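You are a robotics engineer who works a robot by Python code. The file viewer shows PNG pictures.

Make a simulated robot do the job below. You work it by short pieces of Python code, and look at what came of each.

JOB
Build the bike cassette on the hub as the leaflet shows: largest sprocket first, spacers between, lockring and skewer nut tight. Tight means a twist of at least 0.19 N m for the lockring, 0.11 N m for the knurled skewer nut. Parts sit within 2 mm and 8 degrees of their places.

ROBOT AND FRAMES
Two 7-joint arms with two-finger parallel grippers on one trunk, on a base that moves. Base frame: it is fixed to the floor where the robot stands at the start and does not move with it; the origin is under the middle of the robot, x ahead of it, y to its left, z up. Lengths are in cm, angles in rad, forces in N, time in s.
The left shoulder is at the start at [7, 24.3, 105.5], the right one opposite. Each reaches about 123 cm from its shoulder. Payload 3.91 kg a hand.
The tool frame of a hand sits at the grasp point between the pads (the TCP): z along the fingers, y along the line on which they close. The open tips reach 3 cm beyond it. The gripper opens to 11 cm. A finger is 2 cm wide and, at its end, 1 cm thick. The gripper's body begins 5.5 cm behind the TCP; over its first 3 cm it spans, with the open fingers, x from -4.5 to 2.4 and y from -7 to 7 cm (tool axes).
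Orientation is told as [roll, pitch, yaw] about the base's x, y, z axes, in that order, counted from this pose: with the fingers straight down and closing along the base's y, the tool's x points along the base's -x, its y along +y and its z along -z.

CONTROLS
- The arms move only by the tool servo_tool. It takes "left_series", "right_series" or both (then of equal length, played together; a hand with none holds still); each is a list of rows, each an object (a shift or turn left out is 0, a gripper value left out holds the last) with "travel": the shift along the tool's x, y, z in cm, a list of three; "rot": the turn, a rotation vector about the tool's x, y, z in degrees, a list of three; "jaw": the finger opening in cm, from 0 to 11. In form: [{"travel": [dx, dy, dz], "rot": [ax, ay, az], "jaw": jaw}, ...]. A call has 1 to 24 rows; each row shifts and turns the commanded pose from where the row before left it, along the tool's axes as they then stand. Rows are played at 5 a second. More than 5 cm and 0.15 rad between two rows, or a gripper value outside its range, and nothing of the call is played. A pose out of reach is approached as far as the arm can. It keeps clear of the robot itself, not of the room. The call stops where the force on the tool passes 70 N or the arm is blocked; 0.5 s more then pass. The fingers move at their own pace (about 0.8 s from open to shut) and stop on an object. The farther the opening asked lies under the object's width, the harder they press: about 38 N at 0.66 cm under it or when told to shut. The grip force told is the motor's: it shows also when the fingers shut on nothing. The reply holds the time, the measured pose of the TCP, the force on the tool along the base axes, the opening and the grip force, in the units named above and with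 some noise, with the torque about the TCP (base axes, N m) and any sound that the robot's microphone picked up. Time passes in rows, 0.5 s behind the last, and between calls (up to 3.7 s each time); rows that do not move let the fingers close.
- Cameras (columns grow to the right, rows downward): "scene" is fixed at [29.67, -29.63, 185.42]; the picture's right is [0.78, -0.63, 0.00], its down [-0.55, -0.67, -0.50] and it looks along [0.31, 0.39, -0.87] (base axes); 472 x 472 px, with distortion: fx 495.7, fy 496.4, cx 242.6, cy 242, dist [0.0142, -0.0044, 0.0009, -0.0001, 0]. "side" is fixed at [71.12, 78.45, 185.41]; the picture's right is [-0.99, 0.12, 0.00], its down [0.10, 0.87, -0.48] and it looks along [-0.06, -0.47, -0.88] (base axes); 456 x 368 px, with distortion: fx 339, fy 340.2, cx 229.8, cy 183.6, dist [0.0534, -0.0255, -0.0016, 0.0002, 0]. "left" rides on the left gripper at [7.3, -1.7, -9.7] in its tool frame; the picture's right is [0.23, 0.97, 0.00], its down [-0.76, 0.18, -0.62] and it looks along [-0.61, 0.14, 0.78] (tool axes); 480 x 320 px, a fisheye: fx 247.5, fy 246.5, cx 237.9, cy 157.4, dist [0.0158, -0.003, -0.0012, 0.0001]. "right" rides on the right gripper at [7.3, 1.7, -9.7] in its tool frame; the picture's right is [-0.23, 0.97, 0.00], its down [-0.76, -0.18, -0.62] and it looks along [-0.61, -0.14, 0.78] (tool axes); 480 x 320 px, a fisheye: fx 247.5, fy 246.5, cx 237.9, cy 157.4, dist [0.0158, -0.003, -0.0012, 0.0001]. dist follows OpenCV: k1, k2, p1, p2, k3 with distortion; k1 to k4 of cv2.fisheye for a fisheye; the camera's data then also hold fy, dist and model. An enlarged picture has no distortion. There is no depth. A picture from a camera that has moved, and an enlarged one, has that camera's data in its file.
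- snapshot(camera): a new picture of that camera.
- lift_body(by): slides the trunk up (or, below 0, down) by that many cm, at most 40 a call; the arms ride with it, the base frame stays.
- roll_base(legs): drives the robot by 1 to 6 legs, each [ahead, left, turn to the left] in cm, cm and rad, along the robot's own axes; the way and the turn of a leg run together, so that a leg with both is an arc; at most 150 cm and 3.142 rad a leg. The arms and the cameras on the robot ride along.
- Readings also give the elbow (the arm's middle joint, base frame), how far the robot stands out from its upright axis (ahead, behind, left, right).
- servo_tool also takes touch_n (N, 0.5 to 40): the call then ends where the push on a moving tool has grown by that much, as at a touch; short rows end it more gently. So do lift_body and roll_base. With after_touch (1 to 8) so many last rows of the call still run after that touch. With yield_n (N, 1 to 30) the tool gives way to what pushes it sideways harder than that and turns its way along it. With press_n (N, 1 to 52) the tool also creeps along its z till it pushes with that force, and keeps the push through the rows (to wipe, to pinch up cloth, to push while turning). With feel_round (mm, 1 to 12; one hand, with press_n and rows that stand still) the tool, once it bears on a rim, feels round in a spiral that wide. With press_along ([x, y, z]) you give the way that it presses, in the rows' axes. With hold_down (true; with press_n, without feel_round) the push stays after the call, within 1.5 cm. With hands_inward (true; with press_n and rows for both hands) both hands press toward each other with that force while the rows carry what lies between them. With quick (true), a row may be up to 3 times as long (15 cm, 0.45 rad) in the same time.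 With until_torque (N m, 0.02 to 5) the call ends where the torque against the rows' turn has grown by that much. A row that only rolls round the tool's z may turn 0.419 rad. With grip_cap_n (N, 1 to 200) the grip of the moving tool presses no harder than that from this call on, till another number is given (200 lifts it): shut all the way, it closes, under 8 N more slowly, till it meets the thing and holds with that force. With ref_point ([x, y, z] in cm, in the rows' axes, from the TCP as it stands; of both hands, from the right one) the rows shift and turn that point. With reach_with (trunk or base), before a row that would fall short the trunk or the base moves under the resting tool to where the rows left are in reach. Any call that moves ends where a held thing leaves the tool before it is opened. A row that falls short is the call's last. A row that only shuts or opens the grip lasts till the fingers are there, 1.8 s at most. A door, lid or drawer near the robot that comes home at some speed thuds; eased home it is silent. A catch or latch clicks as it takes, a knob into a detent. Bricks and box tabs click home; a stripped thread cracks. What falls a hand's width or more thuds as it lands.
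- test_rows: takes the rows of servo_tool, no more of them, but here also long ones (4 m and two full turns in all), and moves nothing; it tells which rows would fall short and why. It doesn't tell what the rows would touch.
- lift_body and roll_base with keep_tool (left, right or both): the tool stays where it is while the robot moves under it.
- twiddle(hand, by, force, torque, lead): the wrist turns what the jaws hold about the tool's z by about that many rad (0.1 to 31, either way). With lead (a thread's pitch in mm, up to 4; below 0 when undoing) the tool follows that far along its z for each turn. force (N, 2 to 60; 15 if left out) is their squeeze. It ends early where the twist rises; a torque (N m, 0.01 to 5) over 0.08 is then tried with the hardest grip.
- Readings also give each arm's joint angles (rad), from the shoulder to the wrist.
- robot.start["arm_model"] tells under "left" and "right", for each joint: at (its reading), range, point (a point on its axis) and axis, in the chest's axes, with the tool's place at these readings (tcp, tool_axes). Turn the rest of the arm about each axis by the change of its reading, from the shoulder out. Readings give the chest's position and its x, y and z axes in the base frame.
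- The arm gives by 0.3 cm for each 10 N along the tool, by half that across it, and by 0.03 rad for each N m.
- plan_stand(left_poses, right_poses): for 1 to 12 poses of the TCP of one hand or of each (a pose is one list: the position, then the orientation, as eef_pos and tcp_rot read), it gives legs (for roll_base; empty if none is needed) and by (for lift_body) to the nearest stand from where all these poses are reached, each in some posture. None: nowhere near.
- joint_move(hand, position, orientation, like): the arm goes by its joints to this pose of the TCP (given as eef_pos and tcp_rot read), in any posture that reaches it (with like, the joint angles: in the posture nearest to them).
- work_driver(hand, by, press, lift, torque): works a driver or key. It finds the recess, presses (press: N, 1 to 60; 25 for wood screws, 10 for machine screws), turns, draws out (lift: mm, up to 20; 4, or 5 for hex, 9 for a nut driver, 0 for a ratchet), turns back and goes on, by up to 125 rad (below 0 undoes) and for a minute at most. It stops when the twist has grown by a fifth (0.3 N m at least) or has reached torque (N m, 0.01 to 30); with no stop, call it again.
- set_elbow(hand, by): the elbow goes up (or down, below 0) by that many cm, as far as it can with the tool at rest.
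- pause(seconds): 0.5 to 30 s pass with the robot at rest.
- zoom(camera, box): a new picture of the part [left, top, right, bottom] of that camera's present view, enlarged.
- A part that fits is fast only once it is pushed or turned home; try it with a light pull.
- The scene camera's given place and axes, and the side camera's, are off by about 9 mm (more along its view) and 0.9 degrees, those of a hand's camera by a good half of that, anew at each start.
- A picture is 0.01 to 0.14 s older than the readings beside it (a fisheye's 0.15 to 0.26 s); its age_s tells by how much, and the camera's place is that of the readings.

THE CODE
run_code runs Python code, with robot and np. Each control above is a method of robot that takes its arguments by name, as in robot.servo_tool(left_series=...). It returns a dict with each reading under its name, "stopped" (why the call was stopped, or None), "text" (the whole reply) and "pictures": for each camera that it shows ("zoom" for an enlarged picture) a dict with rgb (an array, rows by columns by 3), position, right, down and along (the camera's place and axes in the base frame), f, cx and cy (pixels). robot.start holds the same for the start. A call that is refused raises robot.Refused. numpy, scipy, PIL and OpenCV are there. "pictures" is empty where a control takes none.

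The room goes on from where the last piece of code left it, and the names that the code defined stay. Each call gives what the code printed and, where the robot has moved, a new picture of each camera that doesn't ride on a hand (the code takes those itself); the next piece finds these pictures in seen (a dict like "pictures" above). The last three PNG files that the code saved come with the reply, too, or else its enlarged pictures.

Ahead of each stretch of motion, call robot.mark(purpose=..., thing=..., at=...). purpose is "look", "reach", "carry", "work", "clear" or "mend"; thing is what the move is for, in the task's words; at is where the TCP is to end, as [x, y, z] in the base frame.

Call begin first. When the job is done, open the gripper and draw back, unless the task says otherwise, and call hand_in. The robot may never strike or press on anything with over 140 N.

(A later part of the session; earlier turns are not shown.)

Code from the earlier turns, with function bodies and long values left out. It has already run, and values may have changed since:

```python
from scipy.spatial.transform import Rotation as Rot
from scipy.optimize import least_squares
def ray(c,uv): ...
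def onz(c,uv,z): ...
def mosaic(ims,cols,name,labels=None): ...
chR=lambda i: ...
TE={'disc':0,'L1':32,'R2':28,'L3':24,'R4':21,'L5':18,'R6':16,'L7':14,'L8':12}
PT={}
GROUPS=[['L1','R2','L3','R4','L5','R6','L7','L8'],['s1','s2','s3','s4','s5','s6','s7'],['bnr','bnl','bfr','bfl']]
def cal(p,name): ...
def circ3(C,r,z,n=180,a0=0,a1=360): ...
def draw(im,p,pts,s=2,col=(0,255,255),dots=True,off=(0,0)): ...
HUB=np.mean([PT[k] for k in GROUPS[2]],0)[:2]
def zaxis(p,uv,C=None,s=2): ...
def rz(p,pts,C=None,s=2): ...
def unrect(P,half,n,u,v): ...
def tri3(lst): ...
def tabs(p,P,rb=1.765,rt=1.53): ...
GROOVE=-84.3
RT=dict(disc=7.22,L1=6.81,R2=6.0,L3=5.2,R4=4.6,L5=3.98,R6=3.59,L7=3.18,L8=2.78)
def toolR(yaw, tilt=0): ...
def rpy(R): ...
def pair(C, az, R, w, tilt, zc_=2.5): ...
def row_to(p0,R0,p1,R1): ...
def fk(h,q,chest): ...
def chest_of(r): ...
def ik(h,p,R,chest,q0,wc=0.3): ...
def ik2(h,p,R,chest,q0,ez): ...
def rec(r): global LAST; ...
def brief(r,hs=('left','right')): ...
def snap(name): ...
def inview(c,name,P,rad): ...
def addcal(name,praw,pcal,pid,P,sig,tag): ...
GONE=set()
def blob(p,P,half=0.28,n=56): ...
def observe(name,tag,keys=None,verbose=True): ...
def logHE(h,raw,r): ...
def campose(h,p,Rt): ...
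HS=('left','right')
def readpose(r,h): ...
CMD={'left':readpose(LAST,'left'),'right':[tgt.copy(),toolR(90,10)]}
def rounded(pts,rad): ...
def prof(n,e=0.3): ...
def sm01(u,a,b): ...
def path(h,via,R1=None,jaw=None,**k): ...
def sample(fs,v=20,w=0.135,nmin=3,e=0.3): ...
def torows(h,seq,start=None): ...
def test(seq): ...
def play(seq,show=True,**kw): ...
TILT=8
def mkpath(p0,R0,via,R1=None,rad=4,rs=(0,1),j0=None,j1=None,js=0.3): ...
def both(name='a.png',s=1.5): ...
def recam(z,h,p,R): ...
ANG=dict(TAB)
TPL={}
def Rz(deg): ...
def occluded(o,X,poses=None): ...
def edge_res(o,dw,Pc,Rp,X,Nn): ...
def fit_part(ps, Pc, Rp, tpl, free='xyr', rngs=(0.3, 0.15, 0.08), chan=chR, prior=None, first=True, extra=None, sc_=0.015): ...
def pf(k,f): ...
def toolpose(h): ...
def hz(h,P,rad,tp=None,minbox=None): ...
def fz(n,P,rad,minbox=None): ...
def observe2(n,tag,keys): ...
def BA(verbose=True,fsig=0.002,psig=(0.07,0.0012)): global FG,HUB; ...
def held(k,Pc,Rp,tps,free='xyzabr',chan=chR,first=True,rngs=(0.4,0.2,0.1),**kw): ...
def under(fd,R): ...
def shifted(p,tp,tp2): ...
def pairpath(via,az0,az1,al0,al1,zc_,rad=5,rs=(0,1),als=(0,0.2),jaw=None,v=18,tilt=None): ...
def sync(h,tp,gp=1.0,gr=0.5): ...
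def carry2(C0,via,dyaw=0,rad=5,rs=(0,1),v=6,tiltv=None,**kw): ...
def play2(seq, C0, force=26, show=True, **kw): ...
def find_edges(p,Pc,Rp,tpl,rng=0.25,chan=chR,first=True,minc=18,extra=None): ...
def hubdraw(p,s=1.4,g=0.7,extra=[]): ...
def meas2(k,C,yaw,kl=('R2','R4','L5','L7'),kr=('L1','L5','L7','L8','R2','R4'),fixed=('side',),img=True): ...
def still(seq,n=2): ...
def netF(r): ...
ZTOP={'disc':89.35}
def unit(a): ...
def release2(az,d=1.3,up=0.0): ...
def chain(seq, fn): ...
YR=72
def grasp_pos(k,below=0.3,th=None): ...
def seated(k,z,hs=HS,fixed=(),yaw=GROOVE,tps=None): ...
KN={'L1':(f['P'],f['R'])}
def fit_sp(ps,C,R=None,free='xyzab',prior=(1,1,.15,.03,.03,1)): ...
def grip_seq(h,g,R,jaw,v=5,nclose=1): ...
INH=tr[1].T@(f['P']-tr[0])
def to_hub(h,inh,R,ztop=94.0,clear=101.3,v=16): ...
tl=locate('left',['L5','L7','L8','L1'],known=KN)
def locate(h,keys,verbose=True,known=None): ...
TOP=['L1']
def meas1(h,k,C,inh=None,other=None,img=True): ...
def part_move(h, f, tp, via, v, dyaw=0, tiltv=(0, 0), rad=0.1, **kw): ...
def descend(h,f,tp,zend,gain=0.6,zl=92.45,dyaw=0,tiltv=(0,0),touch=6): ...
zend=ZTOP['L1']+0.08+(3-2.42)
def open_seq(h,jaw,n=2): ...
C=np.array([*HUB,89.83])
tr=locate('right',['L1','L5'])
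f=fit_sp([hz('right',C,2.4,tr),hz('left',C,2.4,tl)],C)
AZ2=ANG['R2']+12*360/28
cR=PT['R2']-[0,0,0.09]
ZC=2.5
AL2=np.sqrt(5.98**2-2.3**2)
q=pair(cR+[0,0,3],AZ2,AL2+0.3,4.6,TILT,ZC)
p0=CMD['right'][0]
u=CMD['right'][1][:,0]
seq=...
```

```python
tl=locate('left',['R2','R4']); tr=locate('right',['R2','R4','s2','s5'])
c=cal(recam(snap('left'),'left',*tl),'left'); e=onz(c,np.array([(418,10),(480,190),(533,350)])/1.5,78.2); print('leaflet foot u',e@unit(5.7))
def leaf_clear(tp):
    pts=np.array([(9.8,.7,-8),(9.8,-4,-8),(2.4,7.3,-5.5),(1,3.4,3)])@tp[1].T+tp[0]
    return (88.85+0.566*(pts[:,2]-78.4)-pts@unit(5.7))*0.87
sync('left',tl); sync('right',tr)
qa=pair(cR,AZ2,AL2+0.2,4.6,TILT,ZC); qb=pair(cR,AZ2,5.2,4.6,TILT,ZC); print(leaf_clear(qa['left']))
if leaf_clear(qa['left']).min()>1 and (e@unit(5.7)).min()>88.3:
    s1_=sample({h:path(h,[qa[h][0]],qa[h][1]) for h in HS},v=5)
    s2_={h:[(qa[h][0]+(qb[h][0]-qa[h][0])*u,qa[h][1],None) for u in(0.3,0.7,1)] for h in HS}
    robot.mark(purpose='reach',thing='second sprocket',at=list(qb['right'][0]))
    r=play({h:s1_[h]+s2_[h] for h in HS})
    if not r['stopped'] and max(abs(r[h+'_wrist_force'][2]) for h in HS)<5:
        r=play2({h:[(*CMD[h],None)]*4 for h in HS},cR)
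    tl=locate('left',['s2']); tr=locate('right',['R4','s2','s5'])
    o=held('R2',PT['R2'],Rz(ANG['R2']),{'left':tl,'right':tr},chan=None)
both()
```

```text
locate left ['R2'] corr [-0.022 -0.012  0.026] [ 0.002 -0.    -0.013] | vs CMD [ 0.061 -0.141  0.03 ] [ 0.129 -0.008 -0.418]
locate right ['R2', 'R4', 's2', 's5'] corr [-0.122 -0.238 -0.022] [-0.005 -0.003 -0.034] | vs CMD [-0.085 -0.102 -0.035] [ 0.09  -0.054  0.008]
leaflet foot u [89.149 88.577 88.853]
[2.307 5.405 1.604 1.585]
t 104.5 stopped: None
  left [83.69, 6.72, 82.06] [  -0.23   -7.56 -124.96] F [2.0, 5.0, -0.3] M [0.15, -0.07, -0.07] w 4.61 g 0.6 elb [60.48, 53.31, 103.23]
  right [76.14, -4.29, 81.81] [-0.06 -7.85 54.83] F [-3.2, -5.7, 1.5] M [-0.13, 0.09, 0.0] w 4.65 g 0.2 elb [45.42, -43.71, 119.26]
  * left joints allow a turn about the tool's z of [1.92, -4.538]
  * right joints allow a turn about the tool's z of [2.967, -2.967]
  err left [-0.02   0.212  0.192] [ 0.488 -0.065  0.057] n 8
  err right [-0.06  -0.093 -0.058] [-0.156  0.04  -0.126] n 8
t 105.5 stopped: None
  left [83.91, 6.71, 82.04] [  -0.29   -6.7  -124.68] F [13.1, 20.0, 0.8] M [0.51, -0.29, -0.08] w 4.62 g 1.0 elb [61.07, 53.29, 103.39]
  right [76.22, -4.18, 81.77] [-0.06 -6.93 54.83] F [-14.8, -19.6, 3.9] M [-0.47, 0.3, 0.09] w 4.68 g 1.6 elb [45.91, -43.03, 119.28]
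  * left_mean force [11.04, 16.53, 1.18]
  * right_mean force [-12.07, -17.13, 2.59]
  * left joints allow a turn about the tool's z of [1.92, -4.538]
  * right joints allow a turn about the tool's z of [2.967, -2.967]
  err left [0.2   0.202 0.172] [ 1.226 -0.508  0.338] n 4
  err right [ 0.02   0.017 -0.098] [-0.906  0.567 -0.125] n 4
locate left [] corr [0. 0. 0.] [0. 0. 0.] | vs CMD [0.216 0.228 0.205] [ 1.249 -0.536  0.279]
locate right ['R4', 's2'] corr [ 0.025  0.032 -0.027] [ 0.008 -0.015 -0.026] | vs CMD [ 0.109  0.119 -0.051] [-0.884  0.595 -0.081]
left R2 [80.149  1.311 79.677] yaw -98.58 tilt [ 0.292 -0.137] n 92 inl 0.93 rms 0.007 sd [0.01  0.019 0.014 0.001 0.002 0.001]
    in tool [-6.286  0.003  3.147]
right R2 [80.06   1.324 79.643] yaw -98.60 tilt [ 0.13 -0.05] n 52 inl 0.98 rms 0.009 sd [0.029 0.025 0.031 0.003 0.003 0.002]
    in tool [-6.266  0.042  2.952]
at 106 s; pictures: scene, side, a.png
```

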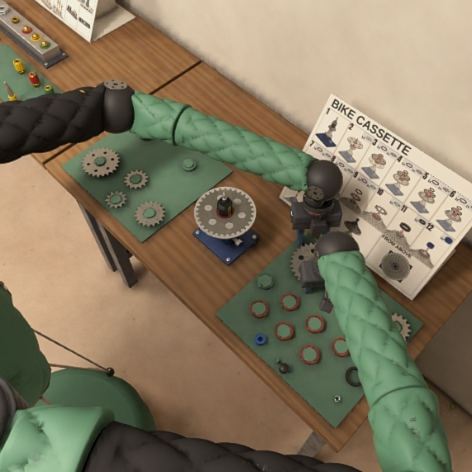

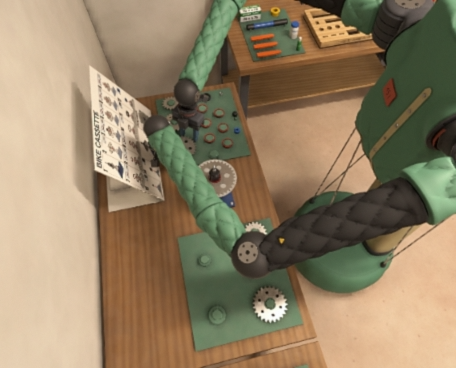

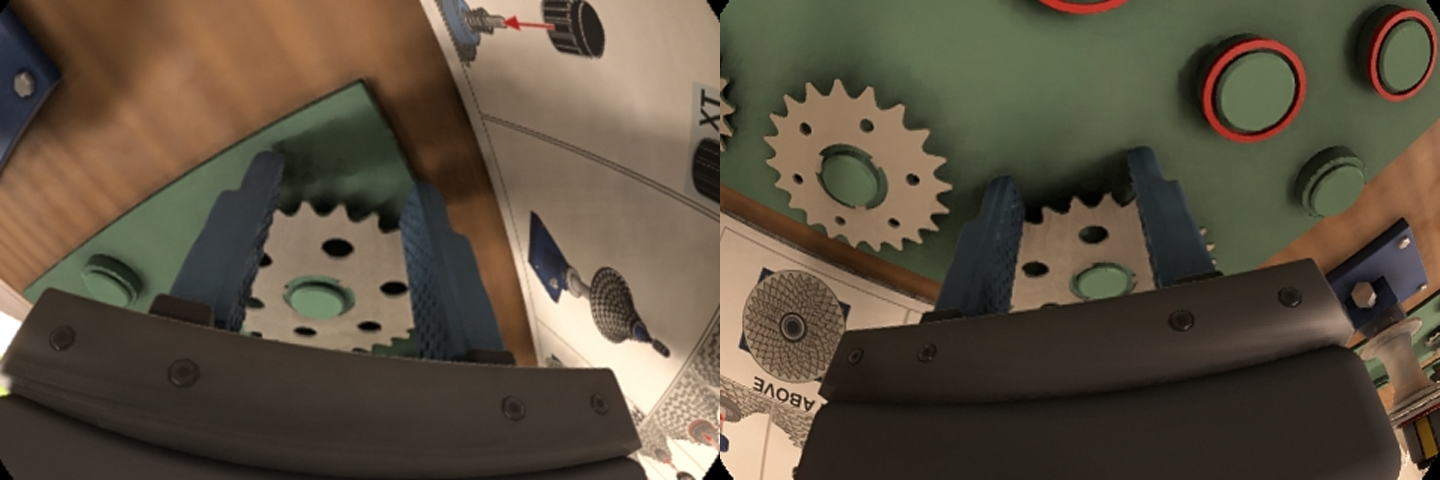

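```python
GONE.add('R2')
sync('left',tl,1,0); sync('right',tr,1,0)
C=np.array([80.08,1.31,79.65])
seq=carry2(C,[C+[0,0,4],[78,5,91.5],[73.8,12.6,99.3],[*HUB,99.3],[*HUB,94.2]],dyaw=GROOVE+98.6,rad=[2,4,4,3],rs=(0.1,0.8),v=5.5,e=0.12); seq=still(seq,2); print(len(seq['left']),test(seq))
robot.mark(purpose='carry',thing='second sprocket',at=list(seq['right'][-1][0]))
r=play2(seq,C); both('b.png')
def meas2(k,C,yaw,img=True):
    tl=locate('left',TOP[-1:]+['R4','R6','L5','L7','s2','s5']); tr=locate('right',TOP[-1:]+['L5','L7','L8','R4','s2','s5'])
    ps=[hz('left',C,RT[k]+.4,tl),hz('right',C,RT[k]+.4,tr)]
    fl=fit_part(ps[:1],C,Rz(yaw),TPL[k],'xyzabr',chan=None,rngs=(0.4,0.25,0.12,0.08)); pf('left',fl)
    ps+=[hz('left',C,2.2,tl),hz('right',C,2.2,tr)]
    f=fit_part(ps,fl['P'],fl['R'],TPL[k],'xyzabr',chan=None,rngs=(0.25,0.12,0.08)); pf('both',f); print('off',fl['P'][:2]-HUB,f['P'][:2]-HUB)
    if img:
        bore=f['P']+circ3((0,0),1.772,0,50)@f['R'].T
        mosaic([hubdraw(p,extra=[bore]) for p in ps[2:]],2,'a.png')
    return f,tl,tr
TOP=[]
f,tl,tr=meas2('R2',np.array([*HUB,94.2]),GROOVE)
```

```text
43 every row is in reach
t 115.0 stopped: None
  left [71.25, 27.75, 96.3] [  -0.11   -6.65 -110.47] F [6.8, 24.7, -1.5] M [0.6, -0.22, -0.07] w 4.71 g 3.6 elb [53.37, 75.57, 106.58]
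  right [66.62, 15.5, 96.35] [-0.06 -6.93 69.16] F [-8.0, -24.1, -0.1] M [-0.52, 0.18, -0.01] w 4.75 g 3.7 elb [53.75, -35.16, 122.78]
  * left_mean force [8.66, 24.42, -0.51]
  * right_mean force [-9.1, -24.64, -0.39]
  * left joints allow a turn about the tool's z of [2.269, -3.665]
  * right joints allow a turn about the tool's z of [2.793, -3.142]
  err left [ 0.016 -0.121 -0.323] [ 1.307 -0.37   0.269] n 43
  err right [ 0.095 -0.011 -0.017] [-1.018  0.326 -0.101] n 43
locate left ['s5'] corr [-0.014  0.084 -0.099] [ 0.038 -0.005 -0.01 ] | vs CMD [ 0.071 -0.043 -0.273] [ 1.324 -0.401  0.175]
locate right ['L5', 'L8'] corr [-0.075 -0.007 -0.06 ] [-0.042  0.006  0.041] | vs CMD [ 0.1   -0.077 -0.011] [-1.02   0.352 -0.144]
left [69.006 21.641 94.042] yaw -83.76 tilt [-0.761 -0.129] n 60 inl 0.93 rms 0.009 sd [0.009 0.029 0.021 0.002 0.002 0.001]
both [69.002 21.67  94.061] yaw -83.92 tilt [-0.616 -0.417] n 182 inl 0.95 rms 0.015 sd [0.003 0.004 0.003 0.001 0.001 0.001]
off [ 0.158 -0.023] [0.154 0.006]
at 115 s; pictures: scene, side, b.png, a.png
```

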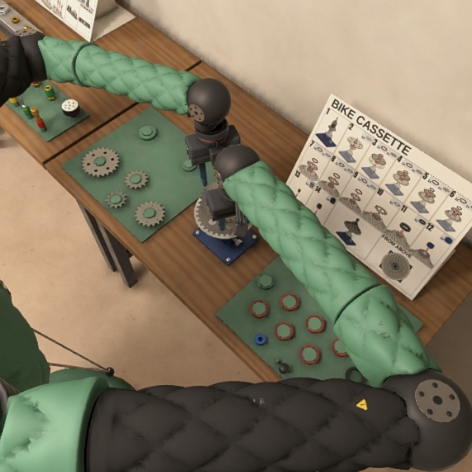

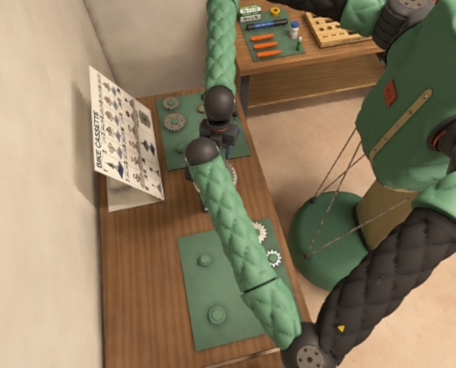

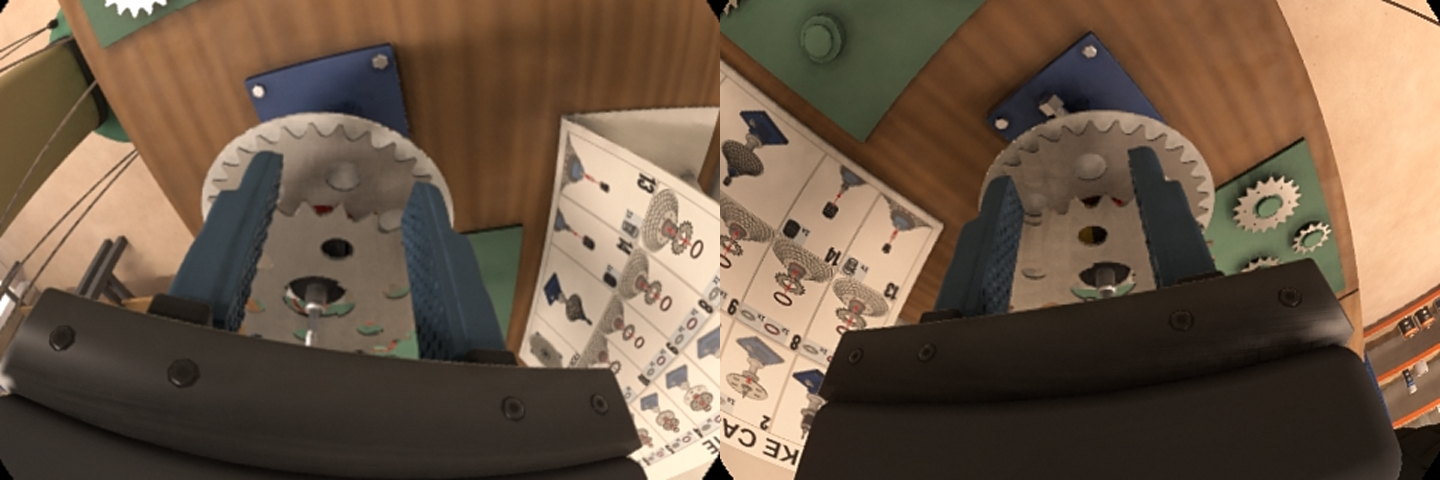

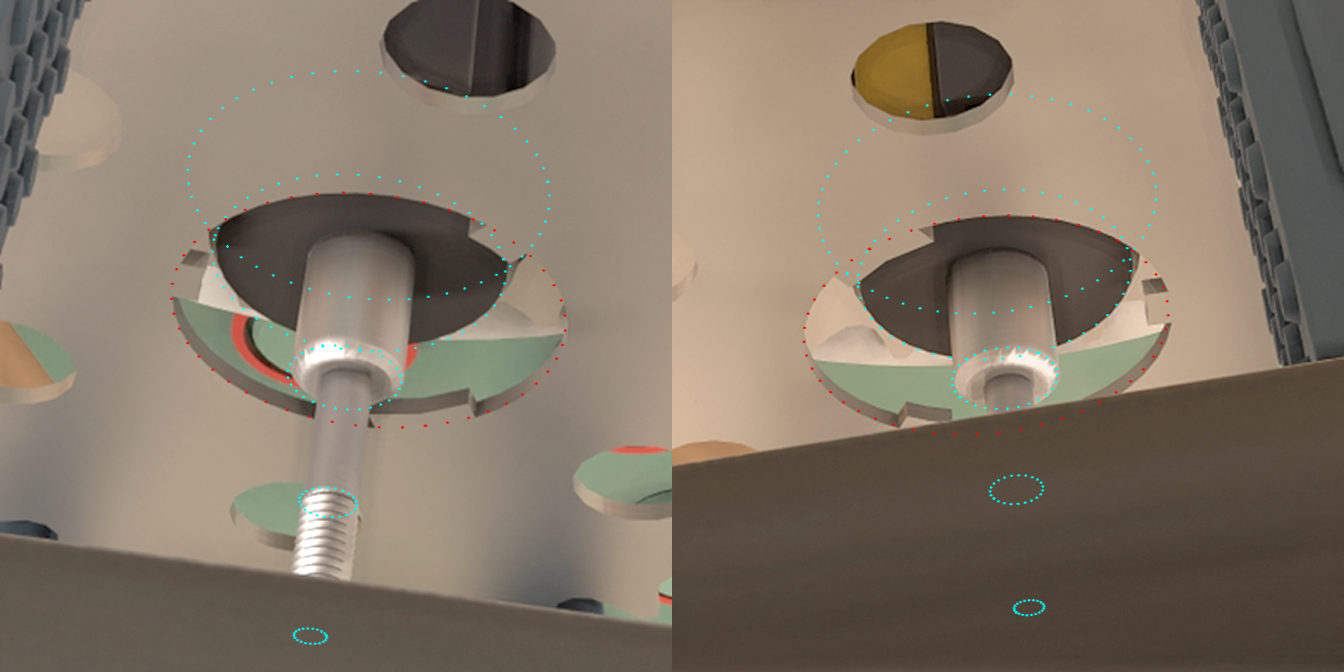

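```python
RSK=0.232
def hub_edges(h,tp,hold=None):
    p=hz(h,[*HUB,94.4],2.3,tp); o=p['position']; d=np.r_[HUB-o[:2],0]; L=np.linalg.norm(d); d/=L; u=np.array([d[1],-d[0],0]); out=[]
    def ex(o,X):
        if hold is None: return np.ones(len(X),bool)
        Pc,Ro=hold; D=X-o; ok=np.ones(len(X),bool)
        for zz in(Pc[2],Pc[2]-0.3):
            t=(zz-o[2])/D[:,2]; rr=np.linalg.norm((o+D*t[:,None]-Pc)[:,:2],axis=1); ok&=(t>1)|(rr<1.45)|(rr>Ro+0.1)
        return ok
    Rv=np.array([u,[0,0,1.],np.cross(u,[0,0,1.])]).T; X=[];N=[]
    for r_,zs in((0.5,np.linspace(93.6,94.55,14)),(RSK,np.linspace(95.15,95.85,10))):
        for s in(-1,1):
            for z in zs: X.append((s*r_/np.sqrt(1-(r_/L)**2),z)); N.append((s,0))
    a=np.arctan2(d[1],d[0])+np.radians(np.r_[np.linspace(-60,-25,12),np.linspace(25,60,12)]); e=np.c_[np.cos(a),np.sin(a)]
    for Pc,Rp,tpl in((np.array([*HUB,0.]),Rv,(np.array(X),np.array(N,float))),(np.array([*HUB,93.48]),np.eye(3),(1.35*e,e))):
        i,uv=find_edges(p,Pc,Rp,tpl,0.11,None,first=False,extra=ex,minc=14)
        if len(i): out.append((o,ray(p,uv),Pc,Rp,tpl[0][i],tpl[1][i],0.012))
    return out
def solve_pose(tp,E,x0=None):
    def f(x):
        Q=Rot.from_rotvec(x[3:]).as_matrix()
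        return np.concatenate([edge_res(tp[0]+x[:3]+Q@(o-tp[0]),dw@Q.T,Pk,Rk,X,Nn)/sg for o,dw,Pk,Rk,X,Nn,sg in E]+[np.zeros(0)])
    def ff(x):
        e=f(x); return np.r_[np.sign(e)*np.sqrt(np.log1p(e*e*(sc2**2))/(sc2**2)),x/([.08]*3+[.001]*3)]
    x=np.zeros(6) if x0 is None else x0
    for sc2 in(0.2,1.0): x=least_squares(ff,x,x_scale=[1,1,1,.02,.02,.02]).x
    return x,f(x)
def locate(h,keys,verbose=True,known=None,hub=False,hold=None):
    tp=toolpose(h); E=[]; used=[]; known=KN if known is None else known
    c=cal(recam(snap(h),h,*tp),h)
    for k in keys:
        if k in GONE and k not in known: continue
        Pk,Rk=known.get(k) or (PT[k],Rz(ANG[k]))
        if inview(c,h,Pk,RT[k])<0.3: continue
        p=hz(h,Pk,RT[k]+0.4,tp); tpl=TPL[k]
        if k=='disc': tpl=(tpl[0][:150],tpl[1][:150])
        ex=None
        if hold is not None: ex=under(dict(P=hold[0],R=np.eye(3)),hold[1]+0.3)
        if k in GROUPS[1]: f=fit_sp([p],Pk,free='xyz')
        else: f=fit_part([p],Pk,Rk,tpl,'xyz',rngs=(0.3,0.15,0.08),chan=None if k in known else chR,extra=ex,prior=(.3,.3,.15,1,1,1))
        if f is None or f['n']<20 or f['inl']<0.6 or np.linalg.norm(f['P']-Pk)>0.6: continue
        _,i,dw,uv=f['E'][0]; g=np.abs(f['e'])<0.035; E.append((p['position'],dw[g],Pk,Rk,tpl[0][i[g]],tpl[1][i[g]],0.05 if k not in known else 0.08)); used.append(k)
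    mk=lambda x:[tp[0]+x[:3],Rot.from_rotvec(x[3:]).as_matrix()@tp[1]]
    x,_=solve_pose(tp,E); msg=''
    if hub:
        t1=mk(x); Q=t1[1]@tp[1].T; EH=[(tp[0]+Q.T@(o-t1[0]),dw@Q,*rest) for o,dw,*rest in hub_edges(h,t1,hold)]
        x2,e=solve_pose(tp,E+EH,x); nh=sum(len(a[1]) for a in EH)
        msg='hub %d inl %.2f shift %s'%(nh,np.mean(np.abs(e[-nh:])<2) if nh else 0,x2[:3]-x[:3]); x=x2
    out=mk(x)
    if verbose: print('locate',h,used,msg,'corr',x[:3],'| vs CMD',out[0]-CMD[h][0],np.degrees(Rot.from_matrix(out[1]@CMD[h][1].T).as_rotvec()))
    return out
KN['disc']=(np.array([HUB[0]-0.017,HUB[1]-0.016,89.35]),Rz(158.3))
def meas2(k,C,yaw,img=True):
    tl=locate('left',['disc','L1','R4','R6','L5','L7','s2','s5'],hub=True,hold=(C,RT[k])); tr=locate('right',['disc','L1','L5','L7','L8','R4','s2','s5'],hub=True,hold=(C,RT[k]))
    ps=[hz('left',C,RT[k]+.4,tl),hz('right',C,RT[k]+.4,tr)]
    fl=fit_part(ps[:1],C,Rz(yaw),TPL[k],'xyzabr',chan=None,rngs=(0.4,0.25,0.12,0.08)); pf('left',fl)
    ps+=[hz('left',C,2.2,tl),hz('right',C,2.2,tr)]
    f=fit_part(ps,fl['P'],fl['R'],TPL[k],'xyzabr',chan=None,rngs=(0.25,0.12,0.08)); pf('both',f); print('off',fl['P'][:2]-HUB,f['P'][:2]-HUB)
    if img:
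        bore=f['P']+circ3((0,0),1.772,0,50)@f['R'].T
        mosaic([hubdraw(p,extra=[bore]) for p in ps[2:]],2,'a.png')
    return f,tl,tr
f,tl,tr=meas2('R2',f['P'],GROOVE)
```

```text
locate left ['disc', 'L1', 's5'] hub 54 inl 0.87 shift [0.008 0.015 0.037] corr [-0.06   0.006 -0.074] | vs CMD [ 0.026 -0.121 -0.248] [ 1.419 -0.451  0.202]
locate right ['disc', 'L1', 'L5', 'L8'] hub 18 inl 0.83 shift [ 0.031 -0.006 -0.036] corr [-0.005  0.04  -0.105] | vs CMD [ 0.17  -0.03  -0.056] [-1.019  0.461 -0.055]
left [68.969 21.58  94.062] yaw -83.75 tilt [-0.569 -0.248] n 60 inl 0.90 rms 0.012 sd [0.008 0.032 0.022 0.003 0.003 0.001]
both [68.99  21.64  94.111] yaw -83.73 tilt [-0.473 -0.369] n 179 inl 0.92 rms 0.010 sd [0.002 0.003 0.002 0.001 0.001 0.001]
off [ 0.121 -0.083] [ 0.142 -0.024]
at 115 s; pictures: a.png
```

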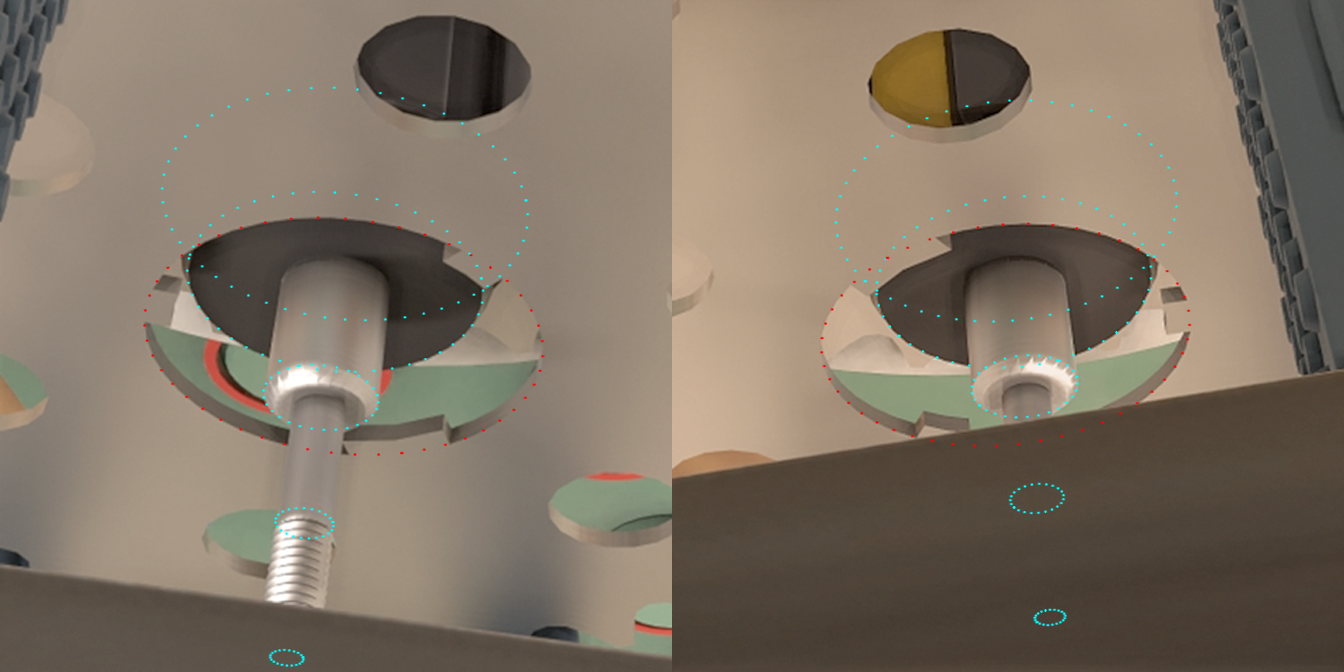

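```python
sync('left',tl,1,0); sync('right',tr,1,0)
C=np.array([HUB[0]+0.135,HUB[1]-0.035,94.1]); c=C[:2]+0.75*(HUB-C[:2]); C1=np.array([*c,93.15])
r=play2(still(carry2(C,[[*c,93.8],C1],rad=0.1,dyaw=GROOVE-f['yaw'],tiltv=-f['tilt'],v=1.8)),C); print('net',netF(r))
f,tl,tr=meas2('R2',C1,GROOVE)
```

```text
t 116.5 stopped: None
  left [71.29, 27.73, 95.51] [  -0.46   -6.19 -110.92] F [8.4, 24.4, -2.2] M [0.58, -0.26, -0.17] w 4.71 g 3.8 elb [53.34, 76.0, 106.26]
  right [66.57, 15.47, 95.38] [ 0.46 -6.82 68.7 ] F [-9.2, -23.7, -1.2] M [-0.57, 0.22, 0.05] w 4.75 g 3.3 elb [54.1, -35.09, 122.24]
  * left_mean force [8.42, 24.75, -0.92]
  * right_mean force [-8.64, -24.72, -0.76]
  * left joints allow a turn about the tool's z of [2.269, -3.665]
  * right joints allow a turn about the tool's z of [2.793, -3.142]
  err left [ 0.057 -0.004  0.049] [ 1.379 -0.594  0.332] n 6
  err right [ 0.024 -0.042  0.056] [-1.412  0.489  0.083] n 6
net [-0.22  0.03 -1.68]
locate left ['disc', 'L1'] hub 39 inl 0.90 shift [-0.003 -0.028 -0.074] corr [-0.173 -0.035 -0.074] | vs CMD [-0.042 -0.023 -0.038] [ 1.404 -0.508  0.279]
locate right ['disc', 'L1', 'L5', 'L8'] hub 0 inl 0.00 shift [ 0.  0. -0.] corr [-0.039  0.034 -0.   ] | vs CMD [-0.02   0.032  0.048] [-1.384  0.427  0.041]
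left [68.831 21.571 93.101] yaw -84.24 tilt [-0.522 -0.039] n 90 inl 0.92 rms 0.010 sd [0.006 0.021 0.015 0.002 0.002 0.001]
both [68.858 21.682 93.182] yaw -84.26 tilt [-0.209 -0.127] n 241 inl 0.95 rms 0.015 sd [0.002 0.004 0.002 0.001 0.001 0.001]
off [-0.017 -0.093] [0.01  0.019]
at 117 s; pictures: scene, side, a.png
```

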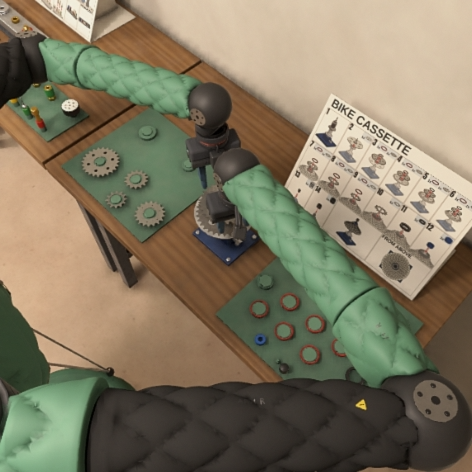

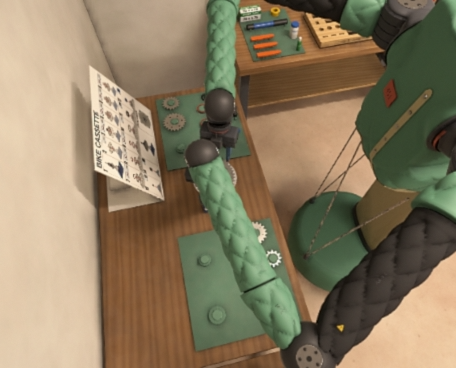

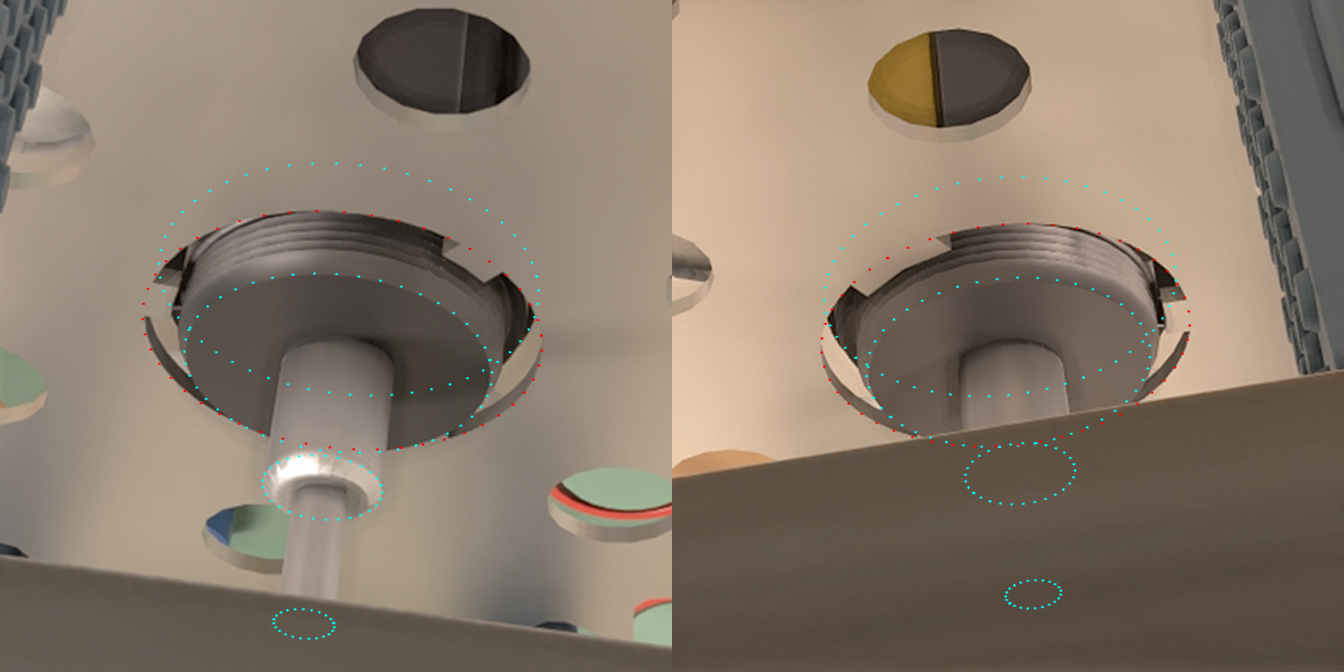

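```python
sync('left',tl,1,0); sync('right',tr,1,0)
C=np.array([*HUB,93.16]); C1=np.array([*HUB,92.25])
robot.mark(purpose='carry',thing='second sprocket',at=list(CMD['right'][0]+[0,0,-2.7]))
r=play2(carry2(C,[C1],v=1.5),C); F=netF(r); print('net',F)
if F[2]<3 and not r['stopped']:
    C2=np.array([*HUB,90.5])
    r=play2(still(carry2(C1,[C2],v=2.5)),C1); print('net',netF(r)); C1=C2
f,tl,tr=meas2('R2',C1,GROOVE)
```

```text
t 117.9 stopped: None
  left [71.29, 27.74, 94.53] [  -0.52   -6.13 -110.87] F [8.3, 25.6, -0.7] M [0.63, -0.25, -0.13] w 4.72 g 4.6 elb [53.13, 75.75, 106.03]
  right [66.55, 15.51, 94.51] [ 0.29 -7.1  68.75] F [-9.4, -26.6, 0.1] M [-0.6, 0.22, 0.11] w 4.75 g 3.7 elb [54.55, -34.88, 121.43]
  * left joints allow a turn about the tool's z of [2.269, -3.665]
  * right joints allow a turn about the tool's z of [2.793, -3.142]
  err left [0.099 0.028 0.017] [ 1.453 -0.561  0.382] n 5
  err right [ 0.024 -0.034  0.048] [-1.207  0.225  0.117] n 5
net [-1.1 -1.  -0.6]
t 119.5 stopped: None
  left [71.18, 27.9, 92.83] [  -0.52   -6.13 -110.87] F [8.7, 23.7, -0.5] M [0.62, -0.19, -0.08] w 4.68 g 3.8 elb [52.82, 75.78, 104.85]
  right [66.51, 15.35, 92.64] [ 0.29 -6.99 68.75] F [-9.0, -24.4, -0.8] M [-0.56, 0.2, 0.09] w 4.75 g 3.6 elb [54.26, -34.79, 120.43]
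  * left_mean force [9.68, 24.23, -0.82]
  * right_mean force [-9.16, -24.32, -0.93]
  * left joints allow a turn about the tool's z of [2.269, -3.84]
  * right joints allow a turn about the tool's z of [2.793, -3.142]
  err left [-0.011  0.188  0.067] [ 1.453 -0.561  0.382] n 7
  err right [-0.016 -0.194 -0.072] [-1.314  0.267  0.117] n 7
net [ 0.52 -0.09 -1.75]
locate left [] hub 0 inl 0.00 shift [0. 0. 0.] corr [0. 0. 0.] | vs CMD [0.023 0.109 0.083] [ 1.405 -0.527  0.408]
locate right ['disc', 'L1', 'L5'] hub 0 inl 0.00 shift [-0. -0.  0.] corr [-0.013  0.01   0.094] | vs CMD [-0.059 -0.103  0.028] [-1.356  0.328  0.078]
left [68.875 21.678 90.502] yaw -84.09 tilt [-0.269 -0.084] n 76 inl 0.97 rms 0.012 sd [0.006 0.021 0.015 0.002 0.002 0.001]
both [68.861 21.654 90.48 ] yaw -84.17 tilt [-0.306 -0.153] n 202 inl 0.94 rms 0.013 sd [0.003 0.004 0.002 0.001 0.001 0.001]
off [0.028 0.015] [ 0.013 -0.01 ]
at 120 s; pictures: scene, side, a.png
```

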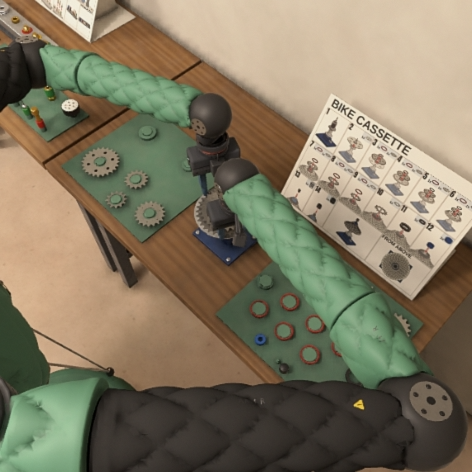

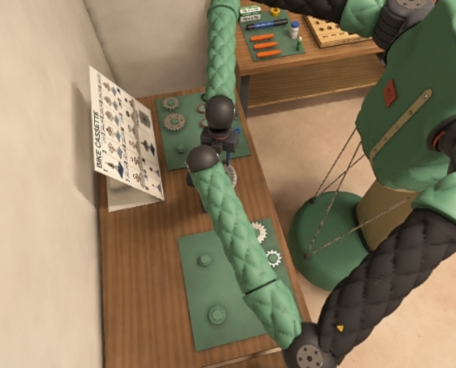

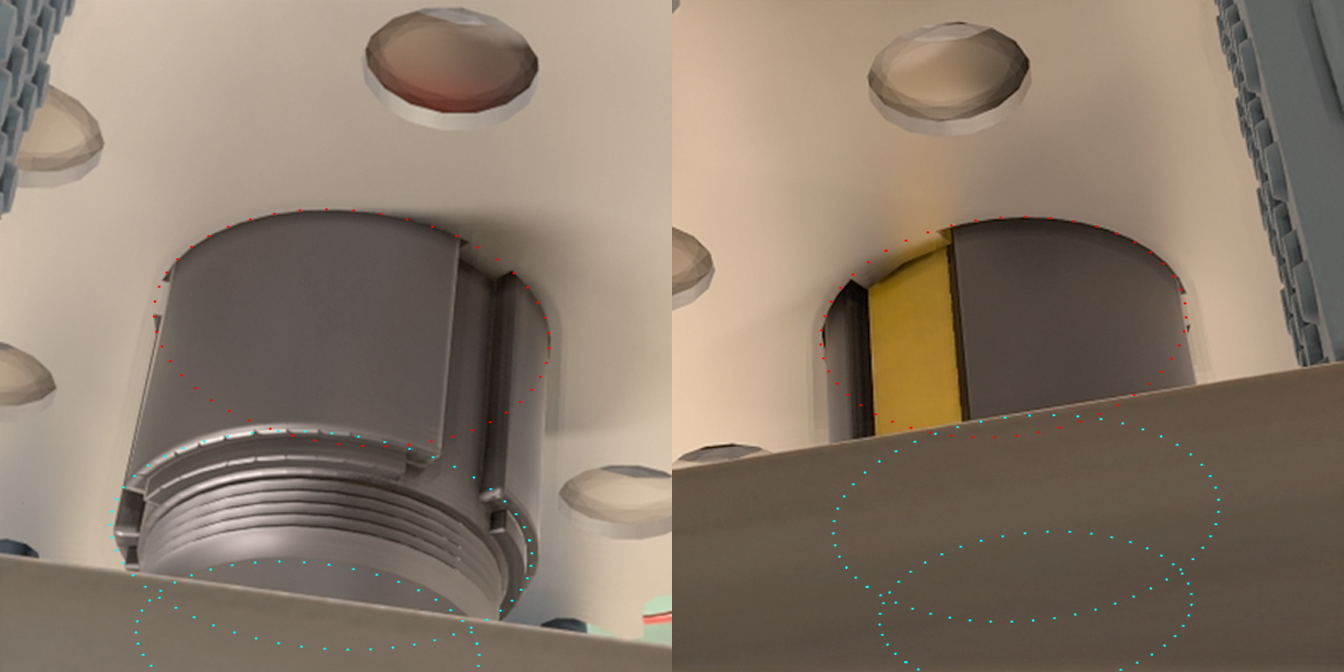

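```python
sync('left',tl,1,0); sync('right',tr,1,0)
AZ=AZ2+14.6
CMD['left'][0]+=-0.5*unit(AZ)+[0,0,-0.15]; CMD['right'][0]+=0.5*unit(AZ)+[0,0,0.1]
rel=release2(AZ,1.4,0.2)
robot.mark(purpose='clear',thing='second sprocket',at=list(rel['right'][-1][0]))
r=play(rel)
f=seated('R2',90.0)
for h in HS: sync(h,toolpose(h),0.8,0.6)
YAW={'L3':ANG['L3']+7.5-90+4*15,'L5':ANG['L5']+10-90+4*20,'L7':ANG['L7']+360/28-90+3*360/14,'L8':ANG['L8']+15-90+2*30,'R4':ANG['R4']-90+29*360/42,'R6':ANG['R6']+11.25-90+10*22.5}
for k in GROUPS[1]: YAW[k]=YR
OPEN={'L3':11,'R4':10.2,'L5':9.0,'R6':8.2,'L7':7.4,'L8':6.6}
for k in GROUPS[1]: OPEN[k]=5.4
def gpos(k): return np.array([*PT[k][:2],82.19 if k in GROUPS[1] else 82.14])
print(YAW)
def leave_path(h,k,slide=5,rise=2.5,js=0.35):
    p0=CMD[h][0]; u=CMD[h][1][:,0]*[1,1,0]; u/=np.linalg.norm(u); g=gpos(k)
    a=p0+[0,0,rise]+0.1*u; b=p0+[0,0,rise+0.5]+slide*u; d=(b-g)*[1,1,0]; L=np.linalg.norm(d); d/=L
    c=g+d*min(2.0,L*0.1); c[2]=min(b[2],93)
    return path(h,[a,b,c,g+[0,0,2.5]],toolR(YAW[k]),OPEN[k],rad=[1.5,3,7],rs=(0.2,0.9),js=js)
seq=still(sample({'left':leave_path('left','L3',4),'right':leave_path('right','s2',4)},v=18),1)
print(len(seq['left']),test(seq))
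for a,b in zip(seq['left'],seq['right']): print(a[0],b[0])
if abs(f['P'][2]-90.0)<0.2 and np.abs(f['tilt']).max()<2:
    robot.mark(purpose='reach',thing='spacer 2',at=list(gpos('s2')))
    r=play(seq); both()
    f=seated('R2',90.0,hs=(),fixed=('scene','side'))
```

```text
t 121.5 stopped: None
  left [71.43, 28.28, 92.98] [  -0.34   -7.62 -110.87] F [0.1, 0.2, -0.4] M [-0.02, 0.01, 0.05] w 4.62 g 0.0 elb [52.47, 76.49, 105.08]
  right [66.05, 14.63, 93.02] [ 0.29 -8.31 68.75] F [0.7, 0.2, -0.5] M [-0.04, 0.02, -0.02] w 4.63 g 0.0 elb [52.87, -36.08, 120.24]
  * left joints allow a turn about the tool's z of [2.269, -3.84]
  * right joints allow a turn about the tool's z of [2.793, -3.142]
  err left [-0.099 -0.384  0.084] [ 0.001 -0.184  0.405] n 4
  err right [-0.102  0.032 -0.021] [-0.086 -0.212  0.115] n 4
seated R2 [68.87  21.632 89.986] yaw -83.67 tilt [ 0.039 -0.122] n 151 inl 0.89 rms 0.020 sd [0.004 0.006 0.003 0.002 0.002 0.001]
{'L3': np.float64(-76.8161203493942), 'L5': np.float64(-109.32514201402353), 'L7': np.float64(-49.31736955309259), 'L8': np.float64(-109.32545616254703), 'R4': np.float64(74.22894171460175), 'R6': np.float64(71.91861646472279), 's1': 72, 's2': 72, 's3': 72, 's4': 72, 's5': 72, 's6': 72, 's7': 72}
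18 every row is in reach
[71.465 28.339 93.219] [66.073 14.63  93.159]
[71.487 28.395 94.272] [66.065 14.607 93.766]
[71.959 29.622 95.637] [65.982 14.396 94.908]
[72.33  32.43  95.845] [65.48  13.109 95.719]
[70.985 35.54  95.603] [65.023 11.214 95.821]
[69.293 38.612 95.269] [65.209  9.217 95.553]
[67.6   41.685 94.934] [65.752  7.317 95.093]
[65.908 44.757 94.6  ] [66.344  5.437 94.606]
[64.216 47.829 94.265] [66.925  3.591 93.998]
[62.524 50.902 93.931] [67.46   1.892 93.034]
[60.833 53.971 93.567] [67.914  0.451 91.685]
[59.217 56.906 92.534] [68.258 -0.64  90.013]
[57.961 59.185 90.364] [68.487 -1.369 88.202]
[57.281 60.421 87.848] [68.609 -1.755 86.583]
[56.994 60.941 85.897] [68.671 -1.953 85.425]
[56.876 61.156 84.871] [68.701 -2.047 84.825]
[56.849 61.205 84.64 ] [68.707 -2.068 84.69 ]
[56.849 61.205 84.64 ] [68.707 -2.068 84.69 ]
t 126.1 stopped: None
  left [56.93, 61.14, 84.66] [ -0.29  -0.46 -76.95] F [0.6, 0.5, -0.3] M [-0.01, 0.03, -0.02] w 10.97 g 0.0 elb [23.91, 98.29, 114.14]
  right [68.9, -1.88, 84.62] [-0.06  0.   71.62] F [-0.6, 0.8, 0.5] M [-0.02, 0.03, 0.03] w 5.43 g 0.2 elb [45.32, -43.85, 119.0]
  * left joints allow a turn about the tool's z of [2.618, -3.491]
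  * right joints allow a turn about the tool's z of [3.142, -2.793]
  err left [ 0.081 -0.065  0.02 ] [-0.511  0.175 -0.133] n 18
  err right [ 0.193  0.188 -0.07 ] [-0.018 -0.054 -0.38 ] n 18
seated R2 [68.818 21.659 89.99 ] yaw -83.40 tilt [-0.105 -0.028] n 394 inl 0.96 rms 0.012 sd [0.002 0.002 0.003 0.001 0.001 0.   ]
at 126 s; pictures: scene, side, a.png
```

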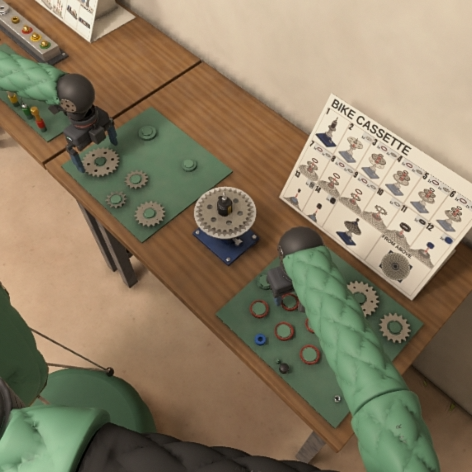

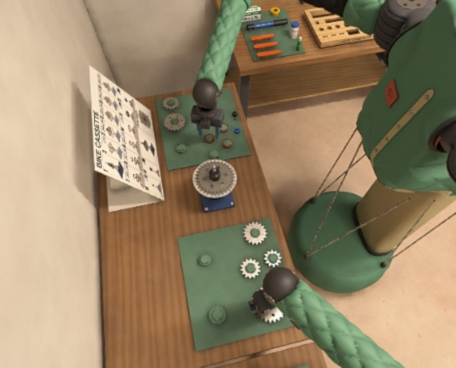

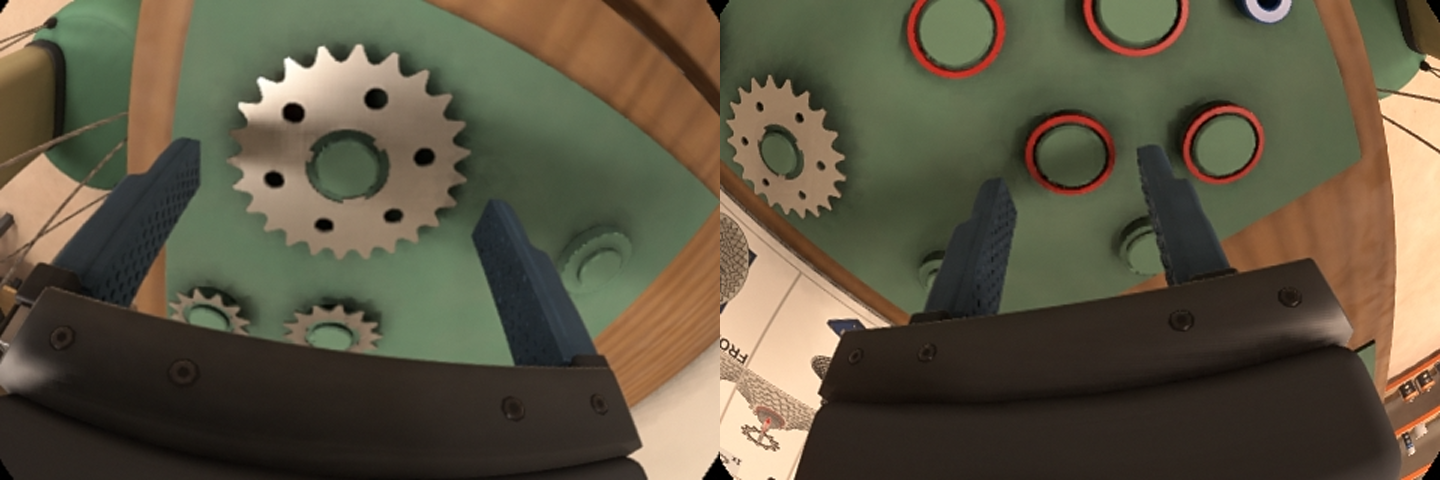

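```python
KN['R2']=(f['P'],f['R']); ZTOP['R2']=f['P'][2]; TOP=['R2']; STACK=['disc','L1','R2']
def fitk(k,ps,C,yaw,**kw):
    if k in GROUPS[1]: return fit_sp(ps,C)
    return fit_part(ps,C,Rz(yaw),TPL[k],'xyzabr',chan=None,rngs=(0.3,0.15,0.08),prior=(1,1,.15,.03,.03,.2))
NAME={'L3':'third sprocket','R4':'fourth sprocket','L5':'fifth sprocket','R6':'sixth sprocket','L7':'seventh sprocket','L8':'smallest sprocket'}
def near(P,n=4): return sorted([k for k in list(TE)+GROUPS[1] if k not in GONE],key=lambda k:np.linalg.norm(PT[k]-P))[:n]
def pick(h,k,name):
    tp=locate(h,near(PT[k])); f=fitk(k,[hz(h,PT[k],RT[k]+.35,tp)],PT[k],ANG[k]); pf(k,f)
    assert np.linalg.norm(f['P']-PT[k])<0.3
    sync(h,tp,0.75,0.6); g=np.array([*f['P'][:2],gpos(k)[2]])
    jaw=3.68 if k in GROUPS[1] else 2*RT[k]-0.85
    robot.mark(purpose='reach',thing=name,at=list(g))
    r=play(grip_seq(h,g,toolR(YAW[k]),jaw)); assert not r['stopped'] and r[h+'_grip_force']>10
    GONE.add(k); tp=toolpose(h); f=fitk(k,[hz(h,PT[k],RT[k]+.35,tp)],tp[0]+tp[1]@[0,0,2.48],ANG[k]); pf(k,f)
    inh=tp[1].T@(f['P']-tp[0]); rel=f['yaw']-np.degrees(rpy(tp[1])[2]); print('in tool',inh,'rel yaw',rel)
    return inh,rel
def meas1(h,k,inh,img=True):
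    tp=toolpose(h); C=tp[0]+tp[1]@inh
    tp=locate(h,['disc']+STACK[-1:]+near(np.array([*HUB,79])+(20 if h=='right' else -20)*np.array([0,1,0]),3),hub=True,hold=(C,RT[k])); C=tp[0]+tp[1]@inh
    ps=[hz(h,C,RT[k]+.35,tp)]
    if RT[k]>3: ps.append(hz(h,C,2.2,tp))
    f=fitk(k,ps,C,GROOVE); pf(k,f); print('   off',f['P'][:2]-HUB,'in tool',tp[1].T@(f['P']-tp[0]))
    for n in('scene','side'):
        try:
            p=fz(n,C,RT[k]+.4)
            f2=fit_sp([p],f['P'],free='xy') if k in GROUPS[1] else fit_part([p],f['P'],f['R'],TPL[k],'xy',chan=None,rngs=(0.2,0.1))
            if f2 and f2['n']>30 and f2['inl']>0.5: print('   ',n,'off',f2['P'][:2]-HUB,'n %d inl %.2f'%(f2['n'],f2['inl']))
        except Exception as e: pass
    if img:
        bore=f['P']+circ3((0,0),1.772,0,50)@f['R'].T
        mosaic([hubdraw(p,extra=[bore]) for p in ps],len(ps),'a.png')
    return f,tp
def bring(h,k,name,inh,rel):
    R=toolR(YAW[k] if k in GROUPS[1] else GROOVE-rel)
    seq=to_hub(h,inh,R,94.1); t=test(seq); assert t.startswith('every'),t
    robot.mark(purpose='carry',thing=name,at=list(seq[h][-1][0]))
    r=play(seq); assert not r['stopped'] and r[h+'_grip_force']>10
    f,tp=meas1(h,k,inh); assert np.linalg.norm(f['P'][:2]-HUB)<0.6 and np.abs(f['tilt']).max()<3
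    c=f['P'][:2]+0.7*(HUB-f['P'][:2]); z=93.27 if k in GROUPS[1] else 93.16
    dy=0 if k in GROUPS[1] else GROOVE-f['yaw']
    r=play(still(part_move(h,f,tp,[[*c,93.8],[*c,z]],1.8,dyaw=dy,tiltv=-0.7*f['tilt']),2))
    return meas1(h,k,inh)
inh,rel=pick('right','s2','spacer 2')
f,tp=bring('right','s2','spacer 2',inh,rel)
```

```text
locate right ['s2', 's5', 's6', 's3']  corr [-0.18   0.049  0.008] | vs CMD [-0.015  0.239 -0.076] [ 0.008  0.009 -0.357]
s2 [68.709 -2.072 79.721] yaw 0.00 tilt [-0.061 -0.187] n 120 inl 0.97 rms 0.006 sd [0.006 0.008 0.019 0.004 0.004]
t 127.9 stopped: None
  right [68.77, -2.25, 82.23] [ 0.23  0.29 72.08] F [0.5, -0.3, 0.2] M [0.02, 0.03, -0.01] w 4.02 g 18.3 elb [45.1, -43.88, 117.89]
  * left_mean force [0.06, 0.05, 0.51]
  * right_mean force [-0.04, -0.2, 0.62]
  * right joints allow a turn about the tool's z of [3.142, -2.793]
  err right [ 0.061 -0.178  0.04 ] [-0.202  0.306  0.078] n 6
s2 [68.732 -2.142 79.823] yaw -0.00 tilt [-0.3   -0.034] n 103 inl 0.86 rms 0.008 sd [0.007 0.011 0.023 0.004 0.004]
in tool [-0.116  0.005  2.409] rel yaw -72.14777005446771
t 131.6 stopped: None
  right [68.93, 21.54, 96.45] [ 0.11 -0.06 72.08] F [-0.1, -0.6, -0.1] M [0.0, 0.0, 0.0] w 4.02 g 18.3 elb [58.66, -27.44, 123.29]
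  * left_mean force [-0.07, 0.22, 0.05]
  * right_mean force [0.3, 0.32, 0.41]
  * right joints allow a turn about the tool's z of [2.793, -3.142]
  err right [ 0.113 -0.012 -0.059] [0.09  0.091 0.078] n 18
locate right ['disc', 'R2', 'L5', 'L8'] hub 62 inl 0.90 shift [ 0.02  -0.01  -0.018] corr [-0.019 -0.038  0.033] | vs CMD [ 0.11  -0.079 -0.073] [0.029 0.084 0.128]
s2 [68.956 21.579 94.05 ] yaw 0.00 tilt [-0.142 -1.173] n 97 inl 0.79 rms 0.010 sd [0.008 0.012 0.024 0.005 0.004]
   off [ 0.109 -0.084] in tool [-0.11   0.     2.387]
    scene off [ 0.098 -0.102] n 40 inl 0.95
t 132.7 stopped: None
  right [68.81, 21.51, 95.83] [ 0.8   0.23 72.08] F [0.7, -0.2, 0.0] M [0.0, 0.01, 0.0] w 4.02 g 18.9 elb [59.07, -27.55, 122.9]
  * left_mean force [0.02, 0.14, -0.4]
  * right_mean force [0.33, -0.27, -0.07]
  * right joints allow a turn about the tool's z of [2.793, -3.142]
  err right [-0.075 -0.018  0.173] [-0.069  0.013  0.077] n 5
locate right ['disc', 'R2', 'L5', 'L8'] hub 60 inl 0.82 shift [ 0.018 -0.011 -0.016] corr [ 0.031 -0.044 -0.048] | vs CMD [-0.012 -0.057  0.127] [-0.183  0.021  0.11 ]
s2 [68.872 21.582 93.356] yaw -0.00 tilt [-0.251  0.393] n 95 inl 0.76 rms 0.010 sd [0.007 0.012 0.023 0.004 0.004]
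   off [ 0.024 -0.081] in tool [-0.12   0.002  2.427]
    scene off [ 0.032 -0.096] n 42 inl 0.95
at 133 s; pictures: scene, side, a.png
```

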